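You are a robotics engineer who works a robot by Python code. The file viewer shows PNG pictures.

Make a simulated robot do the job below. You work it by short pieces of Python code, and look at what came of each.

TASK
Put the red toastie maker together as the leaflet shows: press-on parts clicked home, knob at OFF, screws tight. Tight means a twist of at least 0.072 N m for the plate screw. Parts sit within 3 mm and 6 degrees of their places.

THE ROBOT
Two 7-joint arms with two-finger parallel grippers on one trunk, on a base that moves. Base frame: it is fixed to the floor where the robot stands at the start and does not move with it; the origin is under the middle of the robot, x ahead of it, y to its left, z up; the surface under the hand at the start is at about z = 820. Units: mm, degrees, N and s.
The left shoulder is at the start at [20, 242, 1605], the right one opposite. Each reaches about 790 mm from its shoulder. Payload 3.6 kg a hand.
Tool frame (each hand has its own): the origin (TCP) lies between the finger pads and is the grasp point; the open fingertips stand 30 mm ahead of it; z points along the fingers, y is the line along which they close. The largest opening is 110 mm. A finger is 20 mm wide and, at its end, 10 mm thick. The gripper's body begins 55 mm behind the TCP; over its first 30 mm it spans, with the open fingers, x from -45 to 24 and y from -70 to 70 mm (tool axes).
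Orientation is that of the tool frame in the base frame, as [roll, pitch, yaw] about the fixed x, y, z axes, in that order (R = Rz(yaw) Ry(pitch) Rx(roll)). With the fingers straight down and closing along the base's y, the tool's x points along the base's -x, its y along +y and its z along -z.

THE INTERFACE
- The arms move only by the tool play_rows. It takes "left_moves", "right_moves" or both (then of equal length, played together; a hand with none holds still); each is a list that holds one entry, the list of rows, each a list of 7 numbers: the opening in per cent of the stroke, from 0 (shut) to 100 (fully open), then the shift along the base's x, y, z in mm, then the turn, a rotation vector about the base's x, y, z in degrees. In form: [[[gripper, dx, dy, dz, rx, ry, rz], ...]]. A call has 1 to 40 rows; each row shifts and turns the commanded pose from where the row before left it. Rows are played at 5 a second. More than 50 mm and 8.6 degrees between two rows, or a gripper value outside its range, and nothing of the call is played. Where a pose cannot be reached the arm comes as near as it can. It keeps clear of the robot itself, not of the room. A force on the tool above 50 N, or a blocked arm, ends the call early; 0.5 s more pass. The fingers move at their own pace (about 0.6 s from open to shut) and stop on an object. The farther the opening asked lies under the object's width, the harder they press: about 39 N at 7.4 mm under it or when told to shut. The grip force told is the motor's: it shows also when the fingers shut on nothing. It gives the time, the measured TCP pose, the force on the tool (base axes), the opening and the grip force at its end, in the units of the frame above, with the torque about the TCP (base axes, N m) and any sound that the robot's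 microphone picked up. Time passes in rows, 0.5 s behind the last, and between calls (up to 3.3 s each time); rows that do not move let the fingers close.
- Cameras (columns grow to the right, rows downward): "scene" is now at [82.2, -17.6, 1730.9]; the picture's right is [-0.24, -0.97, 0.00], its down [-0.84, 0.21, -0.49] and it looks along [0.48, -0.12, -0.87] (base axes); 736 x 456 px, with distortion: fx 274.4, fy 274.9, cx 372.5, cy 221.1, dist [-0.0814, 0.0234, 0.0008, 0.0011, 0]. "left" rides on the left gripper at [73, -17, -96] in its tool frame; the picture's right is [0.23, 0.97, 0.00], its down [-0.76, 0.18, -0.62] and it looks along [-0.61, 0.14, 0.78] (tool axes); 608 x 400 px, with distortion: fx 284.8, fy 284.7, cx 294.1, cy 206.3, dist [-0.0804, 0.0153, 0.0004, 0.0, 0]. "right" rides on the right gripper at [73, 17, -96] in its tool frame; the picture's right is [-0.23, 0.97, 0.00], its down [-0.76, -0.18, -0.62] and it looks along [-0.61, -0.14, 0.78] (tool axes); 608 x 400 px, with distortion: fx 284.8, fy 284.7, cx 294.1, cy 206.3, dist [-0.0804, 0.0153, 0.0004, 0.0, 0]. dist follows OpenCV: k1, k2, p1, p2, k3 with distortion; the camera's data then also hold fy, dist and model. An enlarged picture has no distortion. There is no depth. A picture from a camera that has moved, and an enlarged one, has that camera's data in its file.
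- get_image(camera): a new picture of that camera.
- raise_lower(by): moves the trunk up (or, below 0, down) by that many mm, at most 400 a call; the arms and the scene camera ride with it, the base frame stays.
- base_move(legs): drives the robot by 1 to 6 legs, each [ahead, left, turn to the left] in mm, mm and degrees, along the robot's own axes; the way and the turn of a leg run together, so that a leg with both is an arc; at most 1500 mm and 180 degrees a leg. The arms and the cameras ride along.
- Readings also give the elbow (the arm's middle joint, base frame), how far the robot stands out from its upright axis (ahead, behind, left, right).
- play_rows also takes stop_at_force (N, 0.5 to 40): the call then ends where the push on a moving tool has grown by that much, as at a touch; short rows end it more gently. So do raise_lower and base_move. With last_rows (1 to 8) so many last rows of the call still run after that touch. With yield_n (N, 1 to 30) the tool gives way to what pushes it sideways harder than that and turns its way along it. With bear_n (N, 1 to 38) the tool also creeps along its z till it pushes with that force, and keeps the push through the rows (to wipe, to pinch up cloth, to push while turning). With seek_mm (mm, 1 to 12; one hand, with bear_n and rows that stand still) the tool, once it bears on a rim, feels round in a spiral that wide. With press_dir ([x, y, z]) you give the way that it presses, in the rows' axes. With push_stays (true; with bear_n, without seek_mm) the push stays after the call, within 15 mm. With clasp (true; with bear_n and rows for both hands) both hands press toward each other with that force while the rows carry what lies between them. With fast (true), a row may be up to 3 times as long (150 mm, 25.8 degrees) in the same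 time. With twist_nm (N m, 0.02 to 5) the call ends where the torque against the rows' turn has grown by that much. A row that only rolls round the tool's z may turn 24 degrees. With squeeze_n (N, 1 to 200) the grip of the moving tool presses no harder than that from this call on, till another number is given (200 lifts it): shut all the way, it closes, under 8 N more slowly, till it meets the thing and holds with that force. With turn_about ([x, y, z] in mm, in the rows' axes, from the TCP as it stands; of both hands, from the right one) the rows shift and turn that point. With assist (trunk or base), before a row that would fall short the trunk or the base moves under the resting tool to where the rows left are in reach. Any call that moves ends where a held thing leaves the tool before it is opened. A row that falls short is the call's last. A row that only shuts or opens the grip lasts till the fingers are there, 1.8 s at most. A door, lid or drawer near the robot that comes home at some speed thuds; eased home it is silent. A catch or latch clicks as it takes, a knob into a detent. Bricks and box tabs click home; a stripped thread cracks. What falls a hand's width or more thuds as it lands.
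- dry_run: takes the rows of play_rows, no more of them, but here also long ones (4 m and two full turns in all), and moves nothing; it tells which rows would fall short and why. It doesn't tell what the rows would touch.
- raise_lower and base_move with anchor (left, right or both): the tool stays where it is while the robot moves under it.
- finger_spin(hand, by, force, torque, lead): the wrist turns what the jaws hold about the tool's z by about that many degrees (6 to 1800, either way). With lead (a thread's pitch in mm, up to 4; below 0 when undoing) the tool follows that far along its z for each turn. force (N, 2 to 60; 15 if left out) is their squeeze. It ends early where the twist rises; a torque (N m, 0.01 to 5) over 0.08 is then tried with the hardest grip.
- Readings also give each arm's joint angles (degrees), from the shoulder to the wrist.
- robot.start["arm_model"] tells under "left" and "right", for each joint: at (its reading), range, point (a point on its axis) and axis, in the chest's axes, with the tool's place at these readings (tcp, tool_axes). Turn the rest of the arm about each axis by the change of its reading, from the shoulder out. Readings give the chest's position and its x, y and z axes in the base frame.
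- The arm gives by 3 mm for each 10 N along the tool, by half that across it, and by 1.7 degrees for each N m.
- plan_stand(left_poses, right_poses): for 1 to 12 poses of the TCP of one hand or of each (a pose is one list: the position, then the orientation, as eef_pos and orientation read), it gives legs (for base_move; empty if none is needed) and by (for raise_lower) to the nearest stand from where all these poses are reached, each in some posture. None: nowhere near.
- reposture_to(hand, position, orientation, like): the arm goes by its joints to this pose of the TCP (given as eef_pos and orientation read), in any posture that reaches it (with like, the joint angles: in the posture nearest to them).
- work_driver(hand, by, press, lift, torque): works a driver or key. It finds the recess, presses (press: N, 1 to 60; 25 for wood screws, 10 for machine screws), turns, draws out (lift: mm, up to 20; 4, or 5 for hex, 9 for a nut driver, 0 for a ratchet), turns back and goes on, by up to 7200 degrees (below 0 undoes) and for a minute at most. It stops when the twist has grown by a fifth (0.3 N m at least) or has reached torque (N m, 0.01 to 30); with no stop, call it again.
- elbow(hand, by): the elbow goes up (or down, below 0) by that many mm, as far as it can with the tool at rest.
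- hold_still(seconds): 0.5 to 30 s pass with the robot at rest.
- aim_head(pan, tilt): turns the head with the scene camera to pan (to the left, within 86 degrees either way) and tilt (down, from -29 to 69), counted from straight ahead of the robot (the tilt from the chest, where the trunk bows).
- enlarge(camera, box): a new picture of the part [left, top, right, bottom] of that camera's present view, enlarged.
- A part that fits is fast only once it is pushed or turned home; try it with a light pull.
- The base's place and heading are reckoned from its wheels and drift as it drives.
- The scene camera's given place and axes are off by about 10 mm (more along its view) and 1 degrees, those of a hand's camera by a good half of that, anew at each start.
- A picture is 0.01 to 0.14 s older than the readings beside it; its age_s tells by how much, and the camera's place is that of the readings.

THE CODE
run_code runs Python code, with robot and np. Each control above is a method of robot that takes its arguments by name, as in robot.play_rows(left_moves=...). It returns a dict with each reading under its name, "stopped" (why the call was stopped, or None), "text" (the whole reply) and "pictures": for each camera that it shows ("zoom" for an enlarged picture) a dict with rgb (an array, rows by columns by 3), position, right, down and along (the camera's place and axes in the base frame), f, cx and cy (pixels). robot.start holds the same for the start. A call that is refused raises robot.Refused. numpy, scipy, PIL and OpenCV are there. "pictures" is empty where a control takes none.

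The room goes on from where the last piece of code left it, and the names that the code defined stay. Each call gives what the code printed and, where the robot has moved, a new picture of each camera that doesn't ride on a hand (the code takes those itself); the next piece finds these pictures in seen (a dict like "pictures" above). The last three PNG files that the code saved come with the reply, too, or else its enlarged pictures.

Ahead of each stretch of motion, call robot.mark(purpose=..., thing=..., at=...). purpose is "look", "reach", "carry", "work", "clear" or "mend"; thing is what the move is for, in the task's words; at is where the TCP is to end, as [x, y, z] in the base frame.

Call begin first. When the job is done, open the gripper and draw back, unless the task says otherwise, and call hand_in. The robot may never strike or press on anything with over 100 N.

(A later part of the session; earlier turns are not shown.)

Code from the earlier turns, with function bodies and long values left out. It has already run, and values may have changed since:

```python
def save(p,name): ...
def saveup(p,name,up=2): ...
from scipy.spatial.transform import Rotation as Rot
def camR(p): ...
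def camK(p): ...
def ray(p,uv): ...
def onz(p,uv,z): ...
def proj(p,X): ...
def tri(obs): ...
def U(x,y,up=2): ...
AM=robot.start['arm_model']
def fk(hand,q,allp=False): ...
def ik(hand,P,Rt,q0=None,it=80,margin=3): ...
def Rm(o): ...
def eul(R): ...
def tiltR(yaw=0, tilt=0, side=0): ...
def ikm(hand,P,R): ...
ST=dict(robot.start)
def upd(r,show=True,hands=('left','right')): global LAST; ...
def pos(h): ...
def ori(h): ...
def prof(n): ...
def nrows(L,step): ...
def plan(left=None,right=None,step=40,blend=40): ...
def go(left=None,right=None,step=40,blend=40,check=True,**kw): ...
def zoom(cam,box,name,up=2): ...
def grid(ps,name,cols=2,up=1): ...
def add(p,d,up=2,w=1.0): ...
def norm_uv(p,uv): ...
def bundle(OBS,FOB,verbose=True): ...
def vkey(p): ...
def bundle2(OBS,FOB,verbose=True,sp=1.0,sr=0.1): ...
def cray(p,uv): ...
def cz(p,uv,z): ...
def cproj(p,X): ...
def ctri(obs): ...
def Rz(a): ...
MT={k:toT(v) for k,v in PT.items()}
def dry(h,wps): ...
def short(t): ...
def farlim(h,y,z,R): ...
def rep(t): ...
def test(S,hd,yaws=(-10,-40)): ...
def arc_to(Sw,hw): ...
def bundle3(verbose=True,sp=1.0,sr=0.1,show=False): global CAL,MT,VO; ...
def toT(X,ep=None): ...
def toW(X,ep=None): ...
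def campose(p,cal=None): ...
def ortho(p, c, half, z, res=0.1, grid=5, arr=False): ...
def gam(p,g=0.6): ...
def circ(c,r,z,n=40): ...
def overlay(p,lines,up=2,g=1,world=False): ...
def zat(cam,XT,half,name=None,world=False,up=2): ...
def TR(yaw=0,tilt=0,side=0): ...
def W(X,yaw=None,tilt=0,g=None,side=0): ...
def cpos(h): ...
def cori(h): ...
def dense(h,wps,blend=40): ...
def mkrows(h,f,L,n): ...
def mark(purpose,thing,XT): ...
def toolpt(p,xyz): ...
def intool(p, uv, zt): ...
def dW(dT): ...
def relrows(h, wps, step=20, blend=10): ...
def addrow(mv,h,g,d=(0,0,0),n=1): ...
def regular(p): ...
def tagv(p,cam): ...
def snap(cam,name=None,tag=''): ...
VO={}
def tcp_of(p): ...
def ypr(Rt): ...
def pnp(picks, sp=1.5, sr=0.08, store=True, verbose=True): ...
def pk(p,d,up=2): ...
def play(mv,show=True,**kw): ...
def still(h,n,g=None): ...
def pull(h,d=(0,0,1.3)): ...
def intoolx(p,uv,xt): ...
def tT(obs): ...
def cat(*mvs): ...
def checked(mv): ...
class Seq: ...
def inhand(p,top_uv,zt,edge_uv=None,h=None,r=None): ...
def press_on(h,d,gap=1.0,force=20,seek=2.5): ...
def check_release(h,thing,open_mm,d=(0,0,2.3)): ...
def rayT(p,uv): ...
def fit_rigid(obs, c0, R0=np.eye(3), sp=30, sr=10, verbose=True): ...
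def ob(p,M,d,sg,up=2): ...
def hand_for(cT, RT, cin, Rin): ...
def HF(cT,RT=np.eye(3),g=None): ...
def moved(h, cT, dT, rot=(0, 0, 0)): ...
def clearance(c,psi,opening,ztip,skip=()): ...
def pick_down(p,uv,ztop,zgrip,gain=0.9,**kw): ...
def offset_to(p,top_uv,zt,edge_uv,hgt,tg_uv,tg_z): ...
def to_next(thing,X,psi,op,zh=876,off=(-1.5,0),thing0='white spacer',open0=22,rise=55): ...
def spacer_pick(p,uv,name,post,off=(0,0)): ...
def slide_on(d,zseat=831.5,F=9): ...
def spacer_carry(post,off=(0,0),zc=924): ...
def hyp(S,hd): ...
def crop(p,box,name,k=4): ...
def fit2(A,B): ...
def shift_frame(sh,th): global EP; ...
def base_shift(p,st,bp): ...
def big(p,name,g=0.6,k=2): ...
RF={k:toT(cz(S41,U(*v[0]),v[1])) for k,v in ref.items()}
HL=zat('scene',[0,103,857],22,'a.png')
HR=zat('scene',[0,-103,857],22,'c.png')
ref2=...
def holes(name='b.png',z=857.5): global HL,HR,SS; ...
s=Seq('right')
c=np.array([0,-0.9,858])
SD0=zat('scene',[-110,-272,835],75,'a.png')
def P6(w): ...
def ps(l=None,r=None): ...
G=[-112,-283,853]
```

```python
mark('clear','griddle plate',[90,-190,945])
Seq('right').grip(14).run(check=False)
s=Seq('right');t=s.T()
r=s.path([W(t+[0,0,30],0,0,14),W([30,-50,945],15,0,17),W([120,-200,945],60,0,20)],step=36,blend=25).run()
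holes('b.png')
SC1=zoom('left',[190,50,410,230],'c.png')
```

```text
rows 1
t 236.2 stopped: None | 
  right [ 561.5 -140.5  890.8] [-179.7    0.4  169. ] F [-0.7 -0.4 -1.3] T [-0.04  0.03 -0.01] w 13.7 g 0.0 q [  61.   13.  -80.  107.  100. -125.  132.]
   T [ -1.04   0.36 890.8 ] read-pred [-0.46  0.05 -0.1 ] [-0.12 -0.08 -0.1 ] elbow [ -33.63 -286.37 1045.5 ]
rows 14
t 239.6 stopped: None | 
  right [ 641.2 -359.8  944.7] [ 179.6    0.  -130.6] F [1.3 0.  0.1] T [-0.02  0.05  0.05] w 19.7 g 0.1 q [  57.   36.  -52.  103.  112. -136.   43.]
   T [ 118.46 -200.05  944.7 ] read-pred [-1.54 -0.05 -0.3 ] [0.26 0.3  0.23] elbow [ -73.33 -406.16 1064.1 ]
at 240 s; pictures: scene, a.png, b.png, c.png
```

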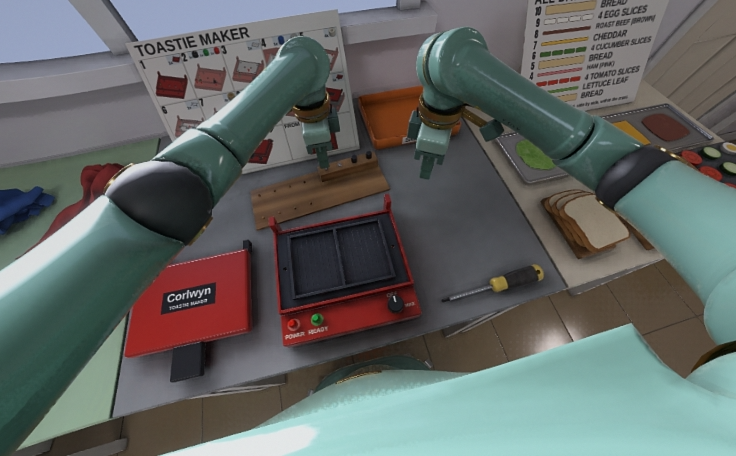

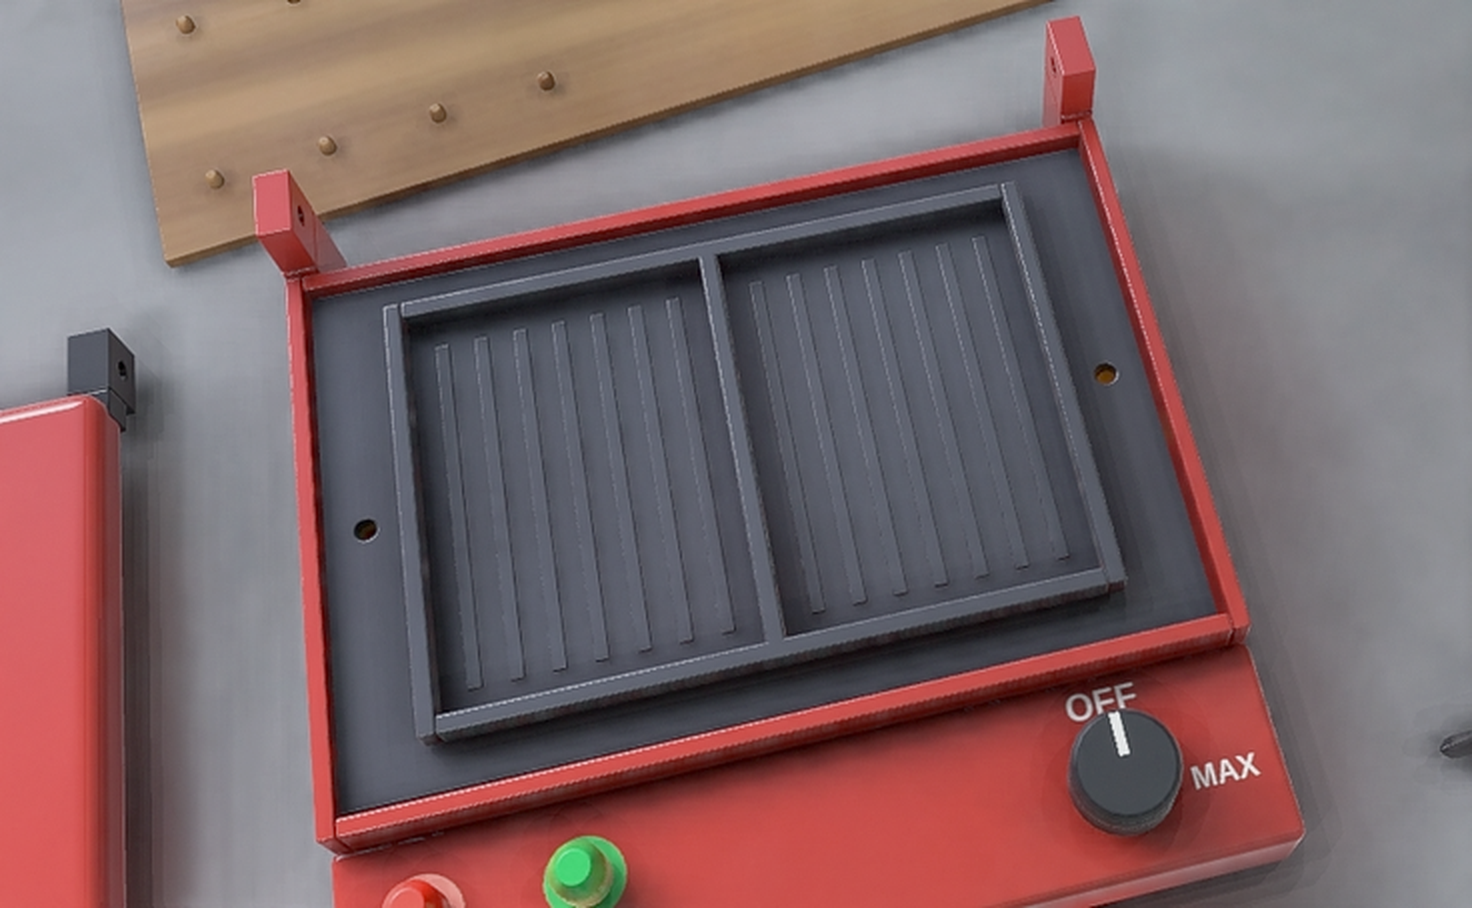

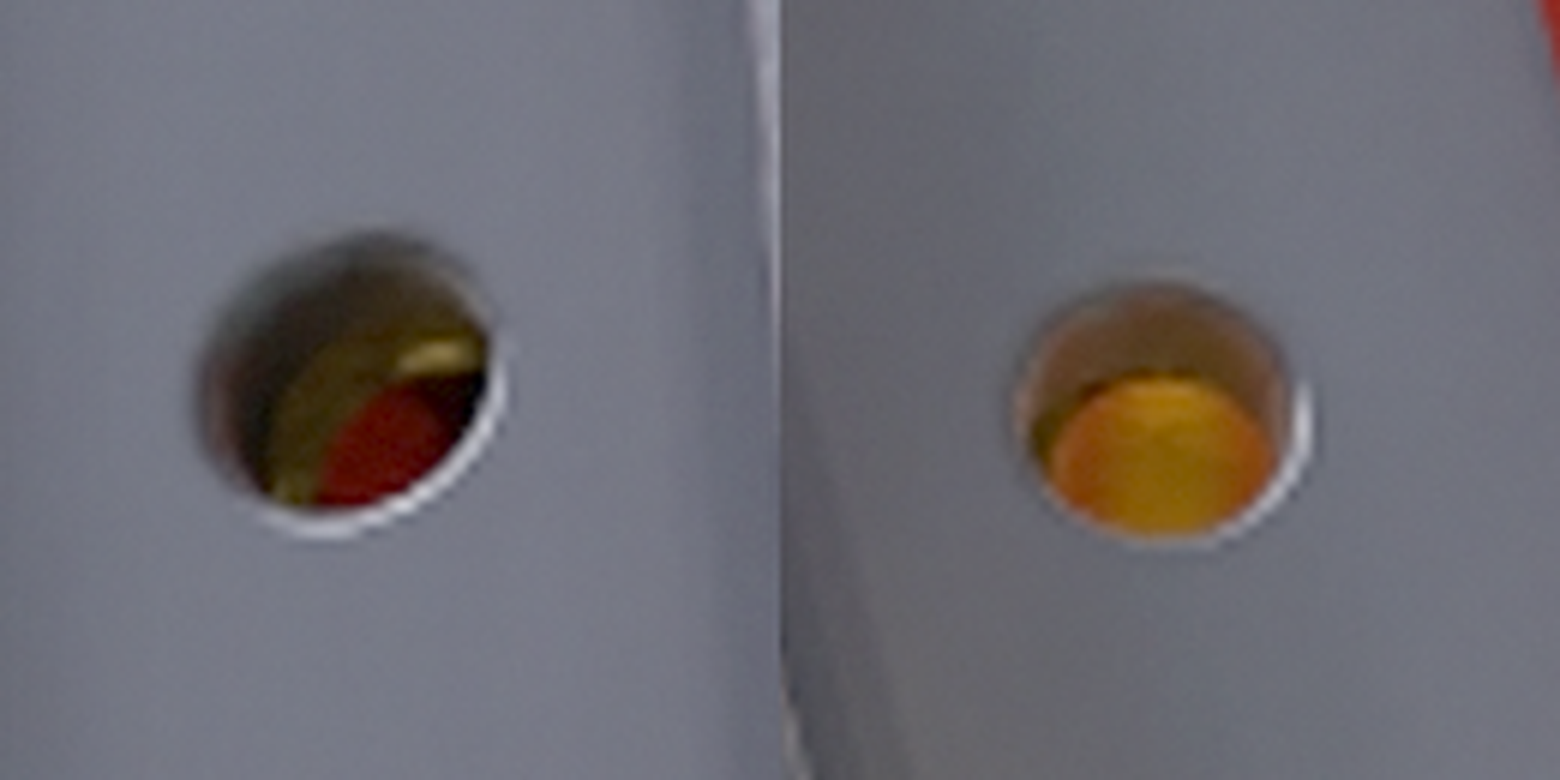

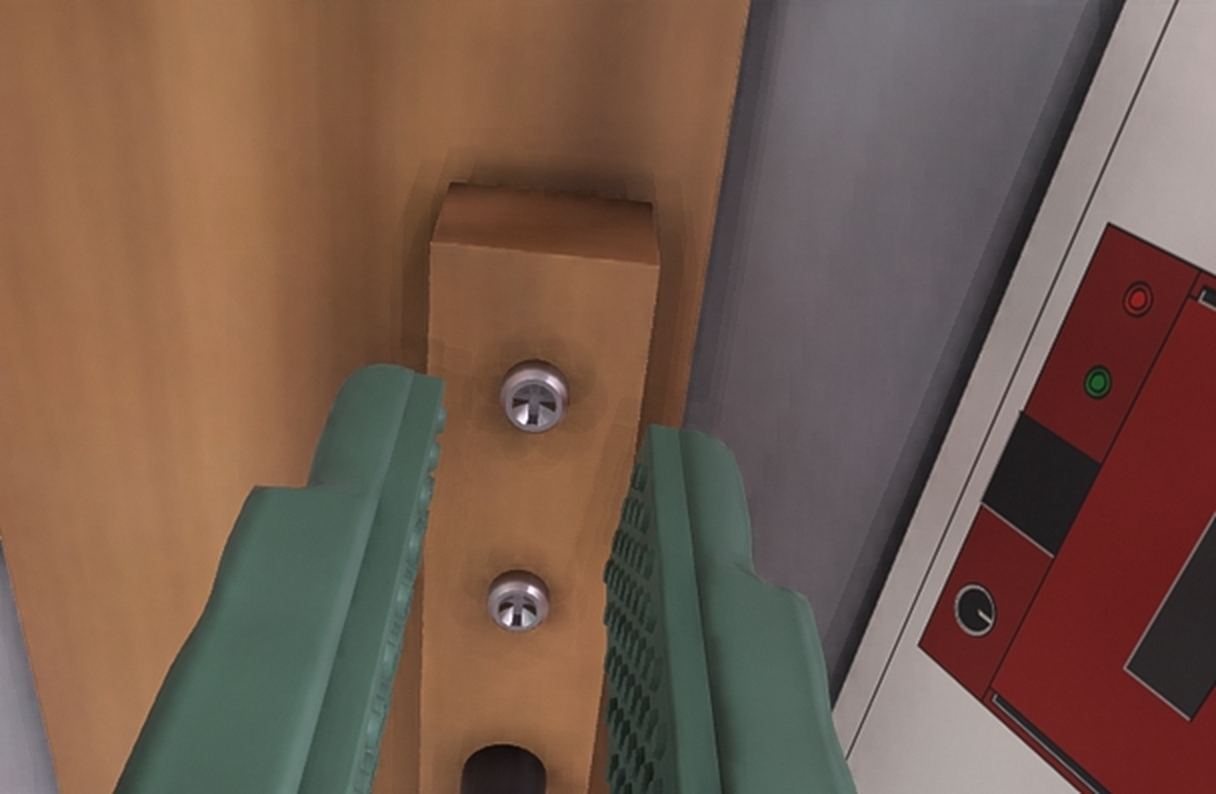

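```python
pnp(pk(SC1,{'s1':(534,406),'s2':(519,611)}))
P=tcp_of(SC1)[0];X=toT(cz(SC1,U(534,406),854.0));print(P,X,toT(cpos('left')),toT(cz(SC1,U(430,242),850.5)),toT(cz(SC1,U(659,265),850.5)))
d=X-P+[0,1.5,0];d[:2]*=0.9;d[2]=878.5-P[2];print(d)
mark('reach','plate screw',[X[0],X[1]+1.5,881])
s=Seq('left');t=s.T();s.path([W(t+d*[1,1,0.3]),W(t+d)],step=5,blend=3).run(stop_at_force=4)
SC2=zoom('left',[225,90,365,200],'a.png')
```

```text
pnp [ 0.01 -0.   -0.02  0.56  0.81 -0.97] res [ 1.7  0.2 -1.4 -0.2]
[226.91  -3.44 905.93] [226.69  -4.86 854.  ] [226.94  -5.84 905.  ] [210.54  11.52 850.5 ] [238.08  14.96 850.5 ]
[ -0.2    0.07 -27.43]
rows 8
t 242.0 stopped: stopped in row 8 (left hand): the force on the tool changed by as much as was asked; the commanded pose now lies on the row's line, as far along as the tool got | 
  left [ 782.6 -187.9  881. ] [-180.     0.2   79. ] F [-1.7  0.9  2.4] T [0.07 0.07 0.04] w 20.6 g 0.1 q [  72.  -13.  -56.   30.   77. -104.  -21.]
   T [225.03  -4.64 881.  ] read-pred [-1.71  1.13  3.43] [-0.2   0.04 -0.17] elbow [ -17.88  150.68 1111.2 ]
at 242 s; pictures: scene, a.png
```

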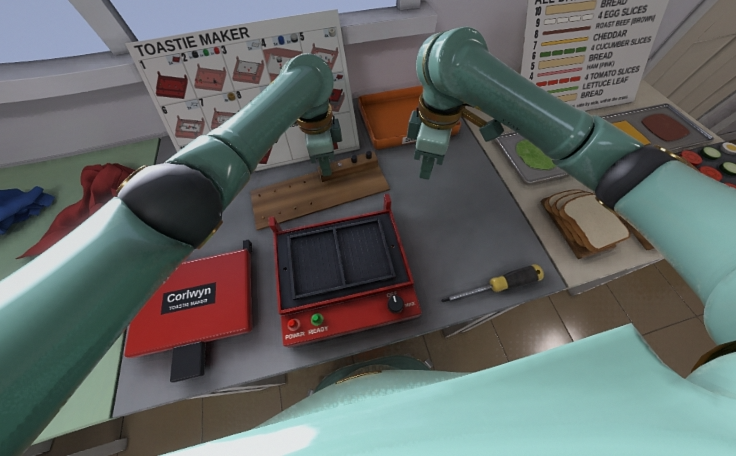

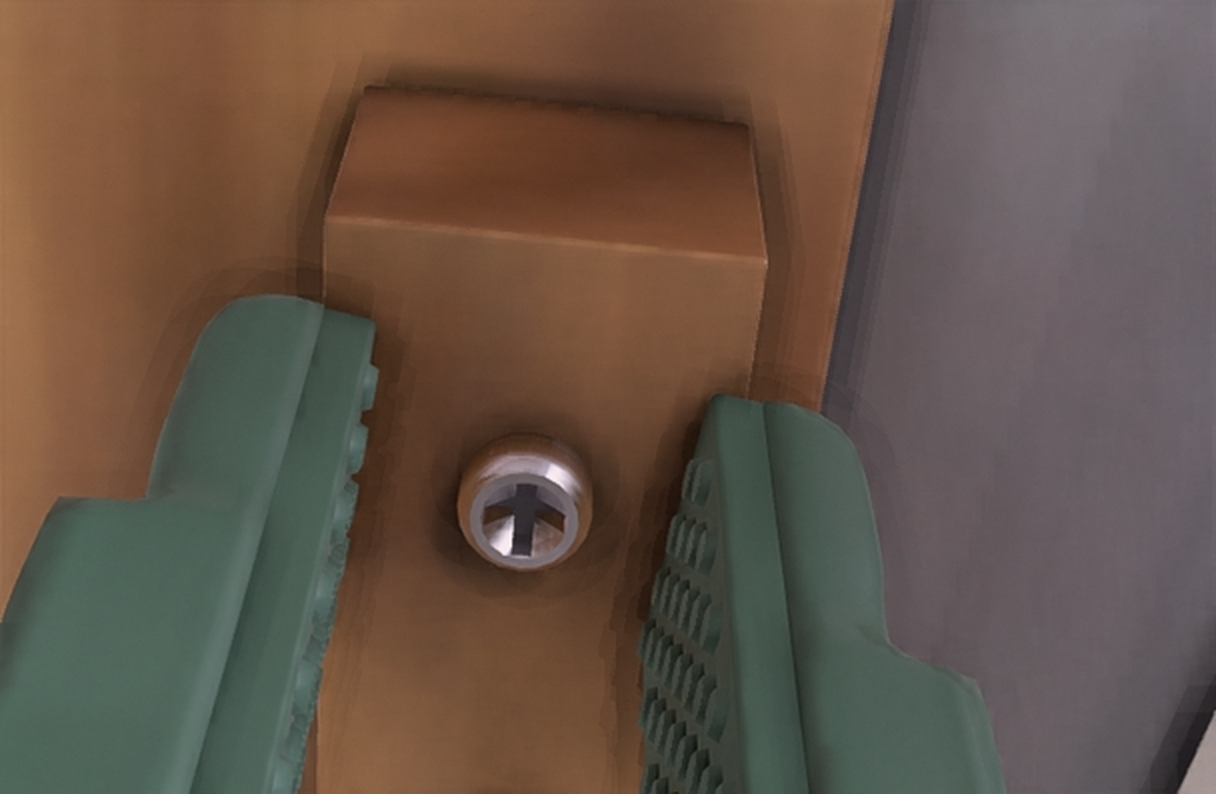

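```python
print(intool(SC2,U(524,520),26.4))
Seq('left').grip(0).run(check=False)
SC3=zoom('left',[225,90,365,200],'a.png')
mark('carry','plate screw',[0,104.5,895])
s=Seq('left');t=s.T();s.path([W(t+[0,0,26])],step=9,blend=0).run()
SC4=zoom('left',[225,90,365,200],'b.png');S44=zat('scene',[225,-5,875],28,'c.png')
```

```text
[-0.24  0.67 26.4 ]
rows 1
t 242.7 stopped: None | 
  left [ 782.1 -187.8  880.9] [-180.     0.2   79. ] F [ 0.1 -0.3  1.3] T [ 0.03 -0.01  0.01] w 7.6 g 39.1 q [  71.  -13.  -56.   30.   77. -105.  -21.]
   T [224.52  -4.64 880.9 ] read-pred [-0.51  0.   -0.1 ] [0. 0. 0.] elbow [ -13.48  149.99 1107.1 ]
rows 5
t 244.1 stopped: None | 
  left [ 783.3 -187.3  906.2] [-180.     0.2   79. ] F [-0.3  0.5  0.6] T [ 0.   -0.01 -0.04] w 7.6 g 38.6 q [  72.  -11.  -54.   36.   80. -111.  -16.]
   T [225.61  -3.92 906.2 ] read-pred [ 0.57  0.72 -0.8 ] [0. 0. 0.] elbow [ -12.58  160.75 1110.5 ]
at 244 s; pictures: scene, a.png, b.png, c.png
```

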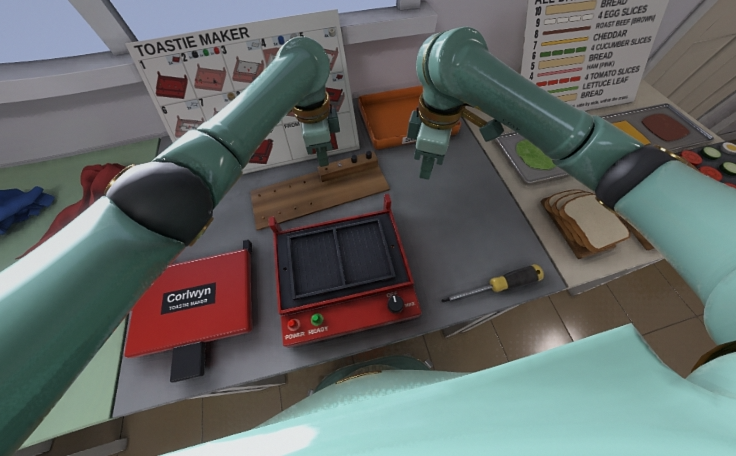

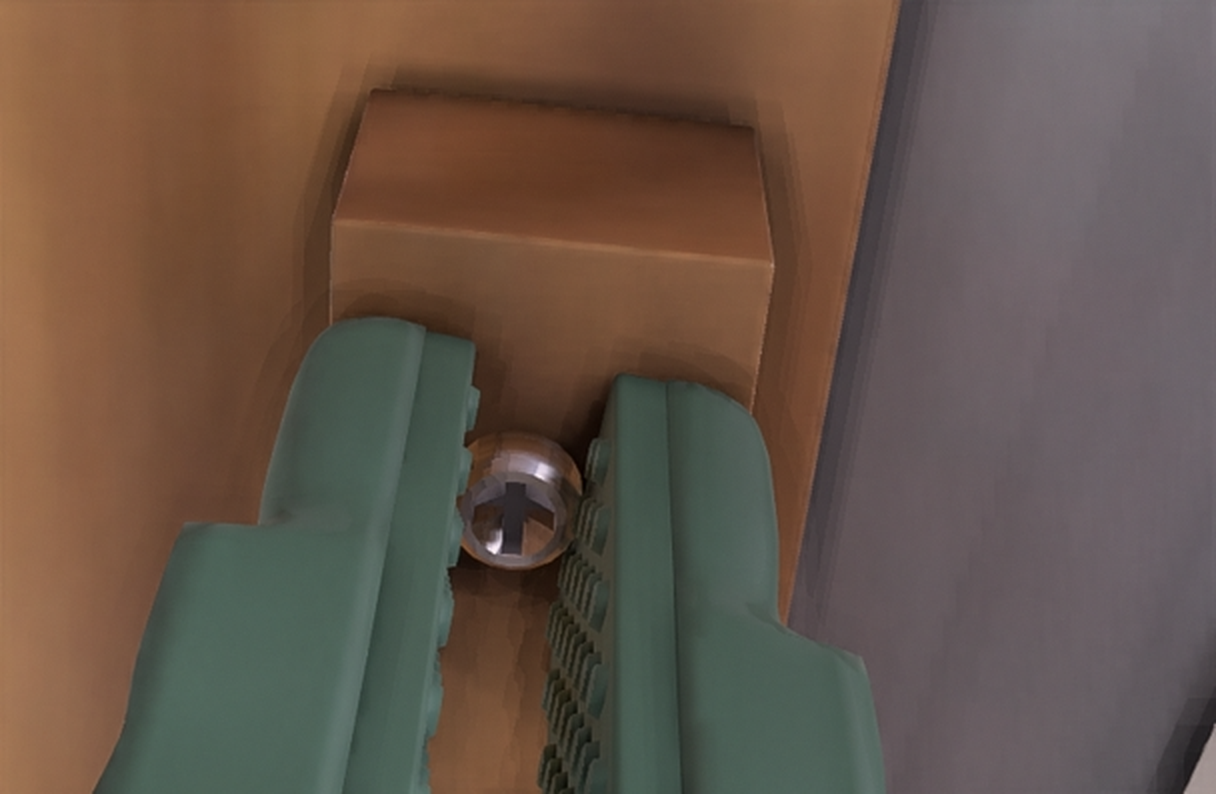

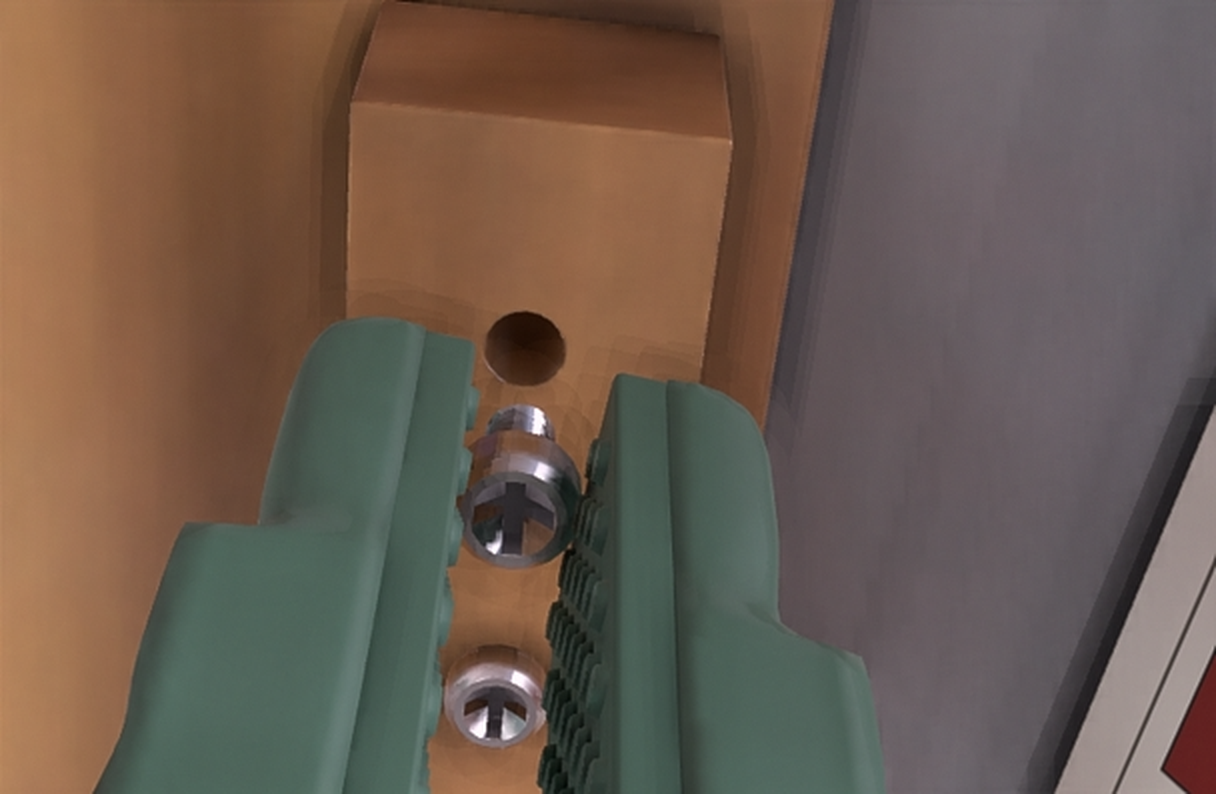

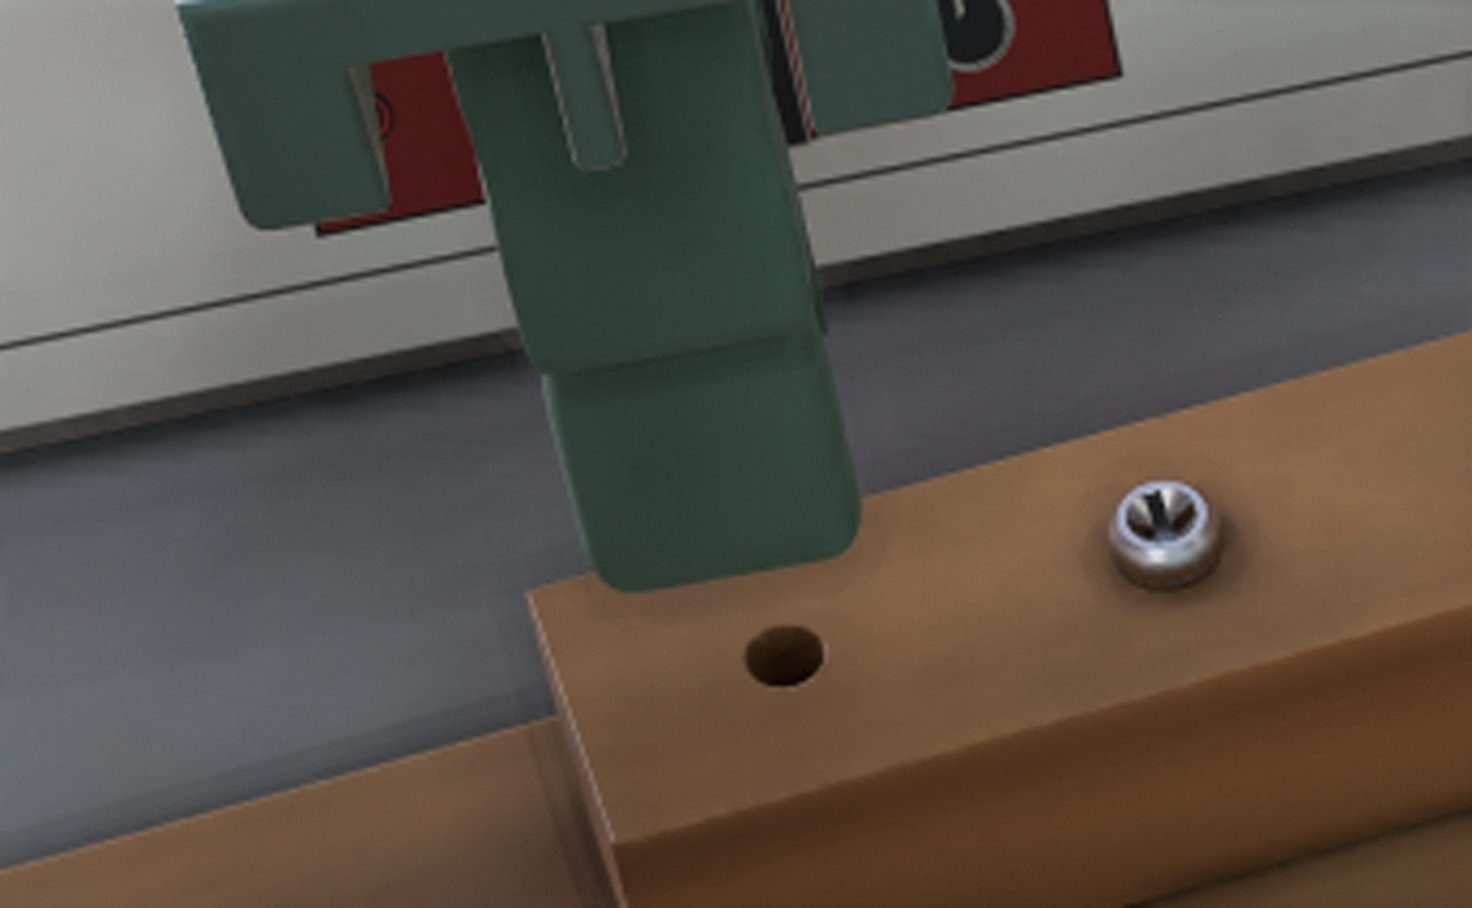

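```python
cc=intool(SC4,U(513,518),26.4);print(cc)
for z in(36,38,40,42): print(z,np.linalg.norm((intool(SC4,U(522,405),z)-cc)[:2]),np.linalg.norm(intool(SC4,U(488,425),z)-intool(SC4,U(555,432),z)))
print('block hole',toT(cz(SC4,U(525,348),850.5)),np.linalg.norm(cz(SC4,U(485,344),850.5)-cz(SC4,U(566,352),850.5)))
b=MT['s2'];t=Seq('left').T()
r=go(left=[W([t[0]-25,t[1]+10,930],-90),W([30,88,930],-90),W([0,103.3-cc[0]-0.5,912],-90)],
     right=[W([175,-150,940],78,0,20),W([b[0]-6,b[1]-25,930],90,0,20),W([b[0],b[1]-1,905],90,0,20)],step=36,blend=25)
SC5=zoom('left',[205,60,385,210],'a.png');big(SC5,'a.png',0.7);SC6=zoom('right',[205,50,425,230],'b.png');S45=zat('scene',[0,103,865],40,'c.png')
```

```text
[-0.26 -0.08 26.4 ]
36 3.508157022498783 4.709115460524233
38 2.5154169050508095 4.782555621079294
40 1.522925383411334 4.855995781634358
42 0.5320754139940679 4.929435942189425
block hole [225.88  -5.54 850.5 ] 6.387382030562125
t 246.8 stopped: None | 
  left [581.6 -39.3 912.7] [-180.     0.2   79. ] F [0.4 0.  0.1] T [-0.03 -0.01 -0.01] w 7.6 g 39.0 q [  52.   29.  -65.  121.  109. -139.   40.]
  right [ 780.9 -219.1  903.8] [ 179.7   -0.2 -100.7] F [0.5 0.1 0.1] T [ 0.02  0.02 -0.02] w 19.7 g 0.2 q [  68.   -4.  -50.   47.   81. -118.  -13.]
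   T [ -0.31 103.54 912.7 ] read-pred [-0.31  0.48  0.7 ] [-0.2   0.04 -0.17] elbow [ -84.17  372.06 1027.1 ]
   T [229.23 -35.6  903.8 ] read-pred [-1.34  1.96 -1.2 ] [-0.14  0.33  0.13] elbow [ -11.14 -195.83 1087.4 ]
at 247 s; pictures: scene, a.png, b.png, c.png
```

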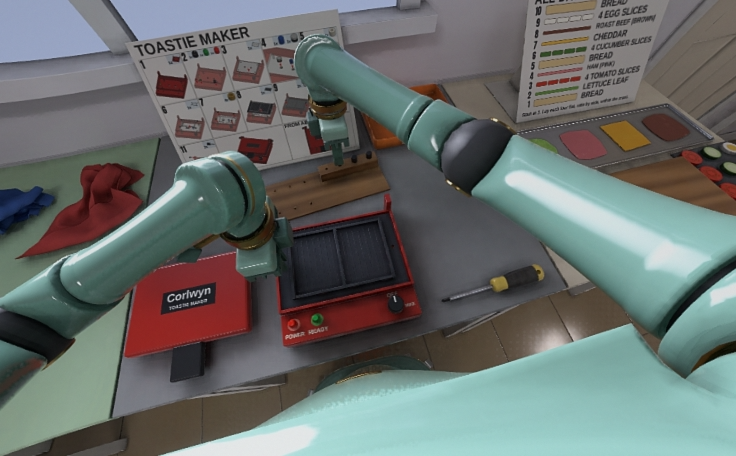

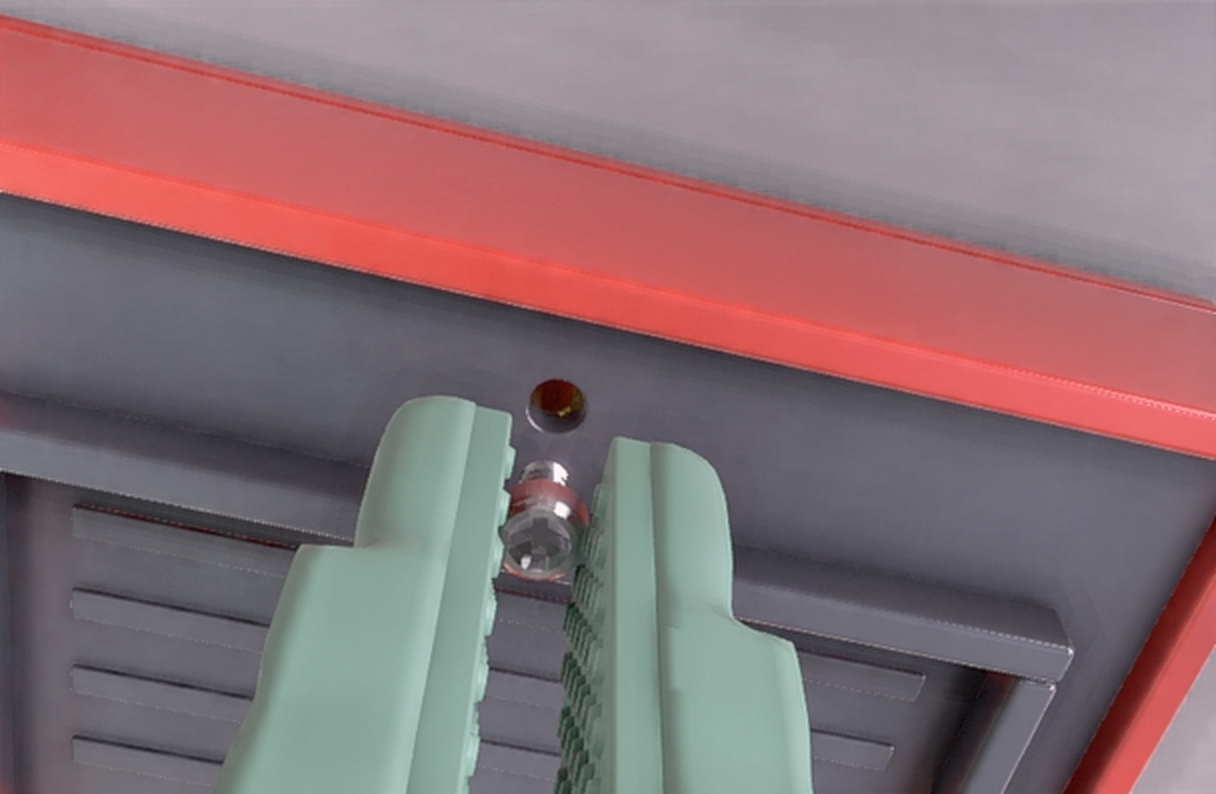

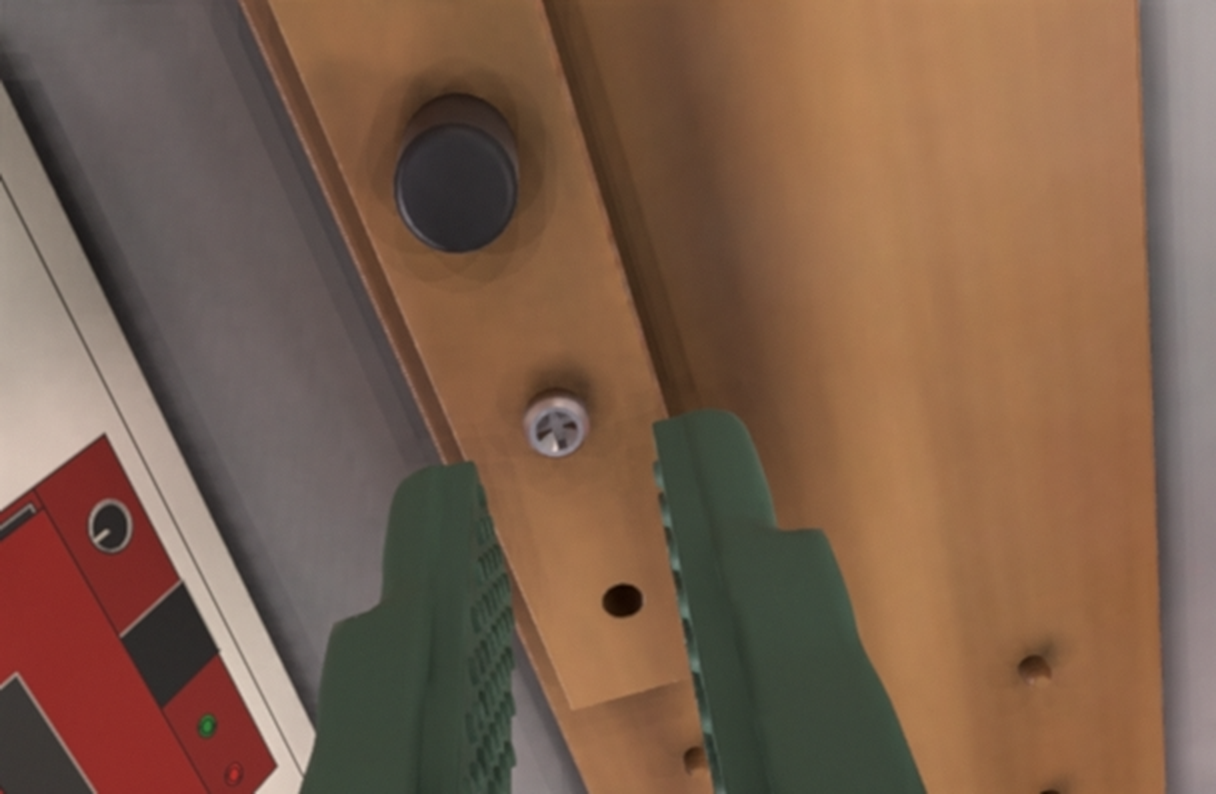

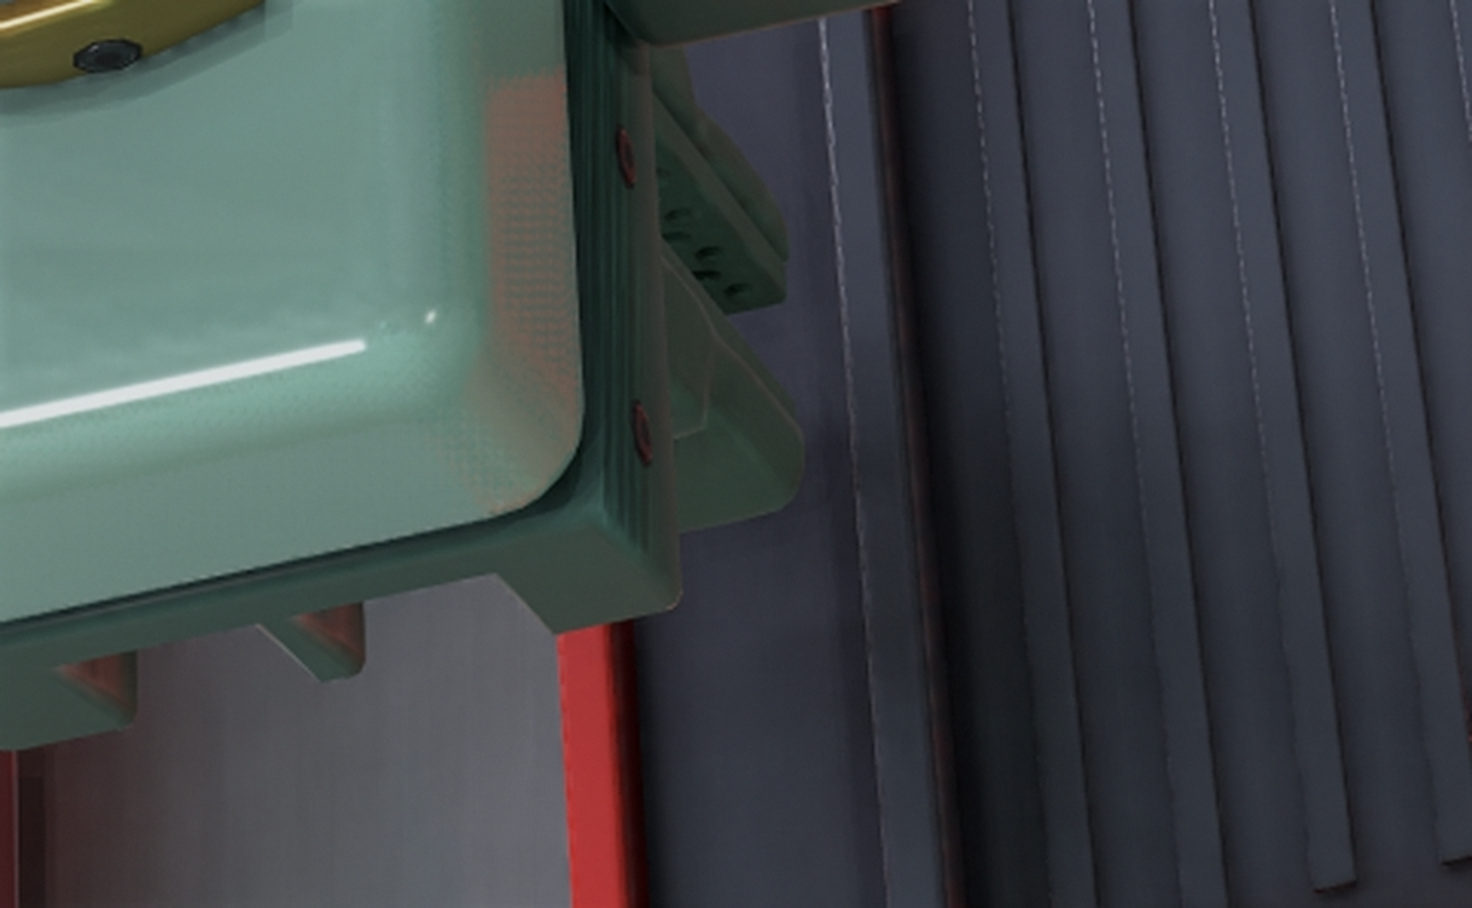

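```python
S46=SS
pnp([(S46,RF[k],U(*v)) for k,v in ref2.items()],verbose=False) if vkey(S46) not in VO else None
print('hole from scene',toT(cz(HL,(300+352/6-0.5,160+383/6-0.5),857.5)),toT(cz(HR,(300+(1163-780)/6-0.5,160+410/6-0.5),857.5)))
for n,a in dict(rimBL=(384,307),rimFL=(418,737),rimBR=(1015,183),rimFR=(1126,579),wallBLin=(303,277),wallFLin=(334,820)).items(): print(n,toT(cz(S46,U(*a),866.5 if n[0]=='r' else 864)))
P,Rt=tcp_of(SC5);print(P,ypr(Rt))
print('hole',toT(cz(SC5,U(556,405),857.5)),np.linalg.norm(cz(SC5,U(526,402),857.5)-cz(SC5,U(586,408),857.5)))
print('wall',[toT(cz(SC5,U(*a),864)).round(1) for a in((0,192),(600,324),(1216,458))],'rim',[toT(cz(SC5,U(*a),866.5)).round(1) for a in((0,430),(1073,648),(1053,686))])
print('tip',intool(SC5,U(539,545),26.4))
Z=zoom('left',[255,115,325,175],'a.png');big(Z,'a.png',0.6)
```

```text
hole from scene [  0.38 103.56 857.5 ] [  -0.33 -103.43  857.5 ]
rimBL [ 62.39  91.74 866.5 ]
rimFL [-61.06  92.32 866.5 ]
rimBR [ 61.   -91.73 866.5 ]
rimFR [-61.89 -91.61 866.5 ]
wallBLin [ 78.82 114.32 864.  ]
wallFLin [-76.03 114.85 864.  ]
[  0.27 103.31 912.15] [-90.17  -0.06  -0.19]
hole [  0.57 103.69 857.5 ] 6.432515988008247
wall [array([-54.7, 115.8, 864. ]), array([  2.7, 115.9, 864. ]), array([ 68.4, 116.3, 864. ])] rim [array([-54.6,  92.4, 866.5]), array([ 62.4,  92.3, 866.5]), array([ 62.4,  87. , 866.5])]
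tip [-0.56 -0.03 26.4 ]
at 247 s; pictures: a.png
```

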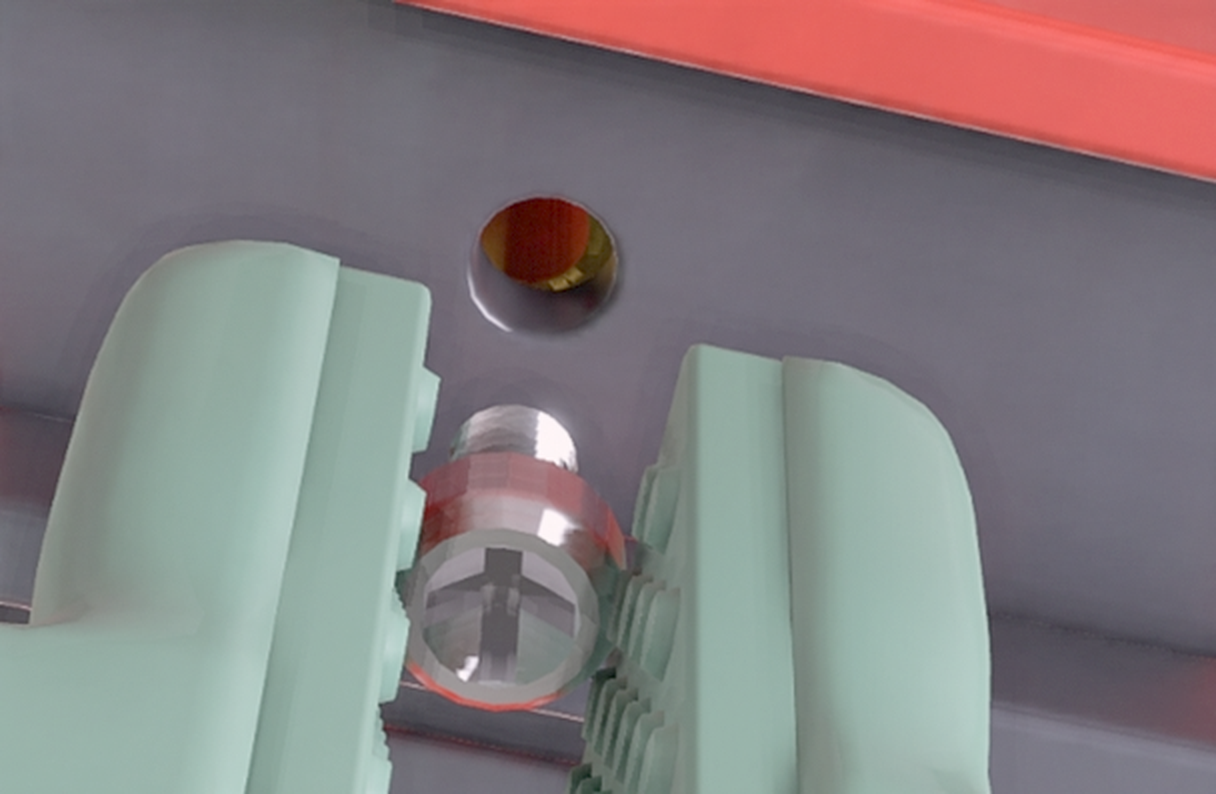

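```python
P,Rt=tcp_of(Z);cc=intool(Z,U(503,615),26.4);print(P,cc,toT(cpos('left')))
tip=P+Rt@(cc+[0,0,11.8]);print('tip',tip,'shank mid',intool(Z,U(514.5,452),37.5))
print('plate hole',toT(cz(Z,U(544,265),857.5)),'boss hole',toT(cz(Z,U(532,228),854)))
```

```text
[  0.27 103.31 912.15] [-0.37  0.07 26.4 ] [ -0.   103.06 912.  ]
tip [  0.3  102.81 873.95] shank mid [ 0.46 -0.12 37.5 ]
plate hole [  0.65 103.64 857.5 ] boss hole [  0.  103.6 854. ]
at 247 s; pictures: none, as the robot has not moved
```

```python
s=Seq('left');t=s.T();s.path([W(t+[-0.1,0.6,-6]),W(t+[-0.1,0.6,-13.5])],step=5,blend=2).run(stop_at_force=4)
Z2=zoom('left',[255,115,325,175],'a.png');big(Z2,'a.png',0.6);SC7=zoom('left',[205,60,385,210],'b.png');big(SC7,'b.png',0.7)
```

```text
rows 4
t 247.9 stopped: None | 
  left [584.7 -38.2 898.1] [-180.     0.2   79. ] F [0.4 0.8 0.4] T [-0.03 -0.02 -0.01] w 7.6 g 39.1 q [  49.   28.  -64.  120.  105. -138.   37.]
   T [  2.53 105.2  898.1 ] read-pred [ 2.63  1.54 -0.4 ] [-0.2   0.04 -0.17] elbow [ -92.97  368.04 1018.1 ]
at 248 s; pictures: scene, a.png, b.png
```

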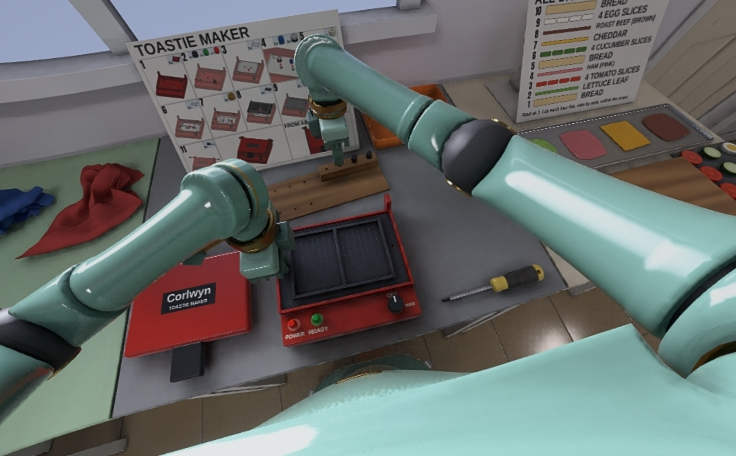

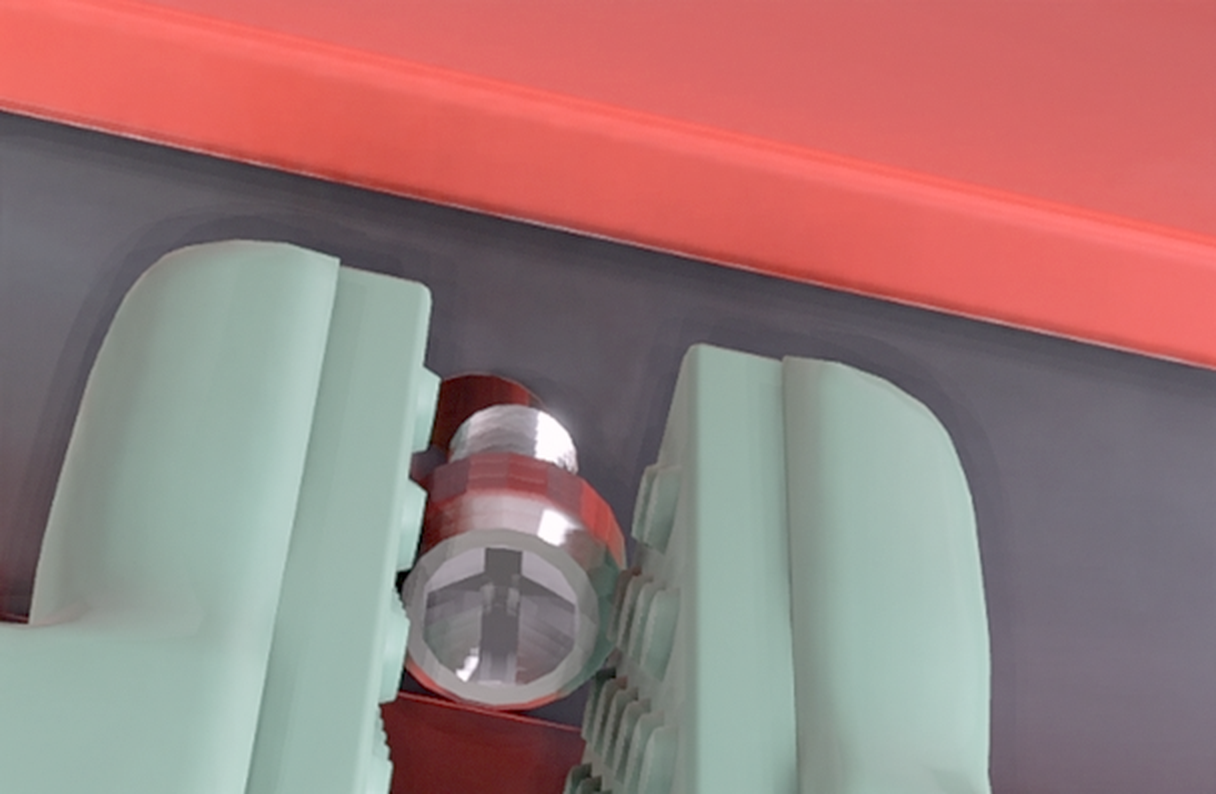

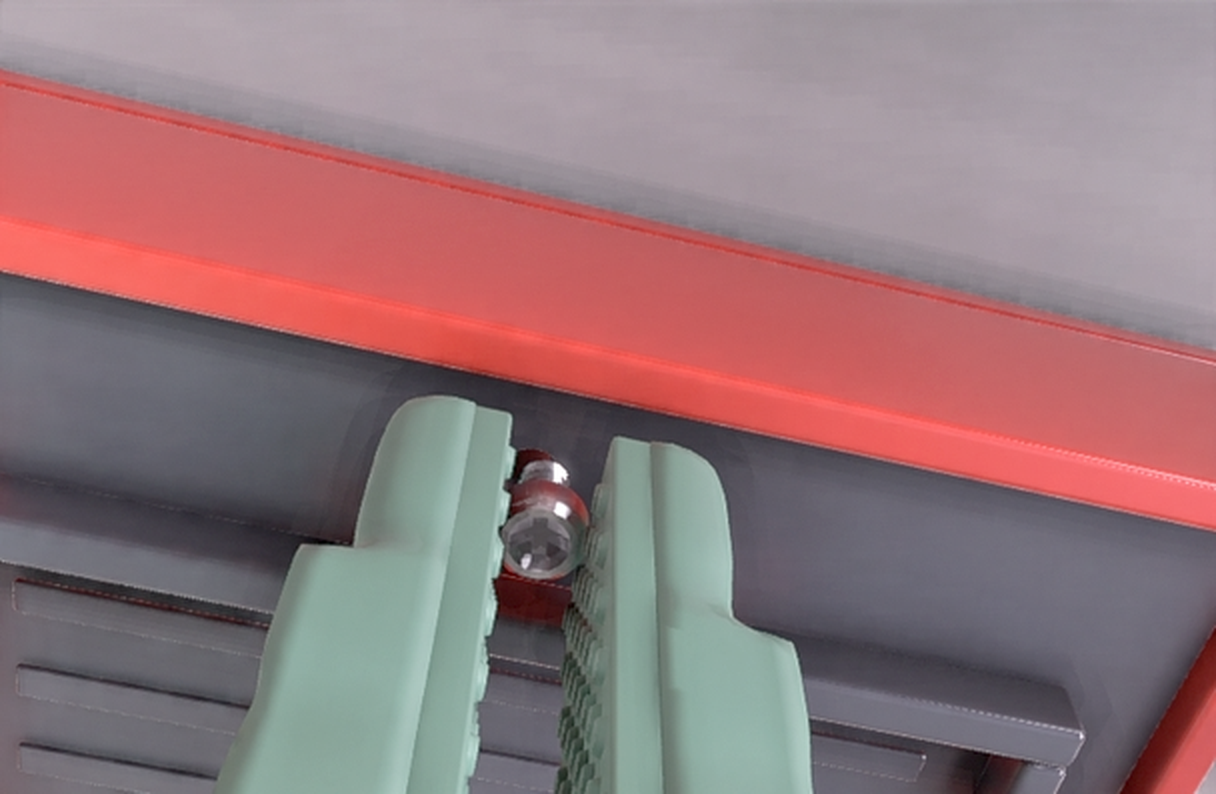

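```python
rimc=toT(cz(SC5,U(1073,648),866.5));ribc=toT(cz(SC5,U(71,505),859.3));hol=toT(cz(Z,U(544,265),857.5));ribd=toT(cz(SC5,U(923,676),859.3))
pnp([(SC7,rimc,U(1084,736)),(SC7,ribc,U(15,580)),(SC7,ribd,U(924,755)),(Z2,hol,U(476,449))])
P,Rt=tcp_of(Z2);tip=P+Rt@(cc+[0,0,11.8]);print(P,'tip',tip,'cmd',toT(cpos('left')),'d',np.array([0.2,103.6,857.5])-tip)
```

```text
pnp [-0.01  0.03  0.01 -0.24  0.31  0.13] res [-0.2 -2.6 -0.4  0.7 -0.2  1.   1.2 -0.4]
[  1.95 104.96 898.04] tip [  1.99 104.48 859.85] cmd [ -0.1  103.66 898.5 ] d [-1.79 -0.88 -2.35]
at 248 s; pictures: none, as the robot has not moved
```

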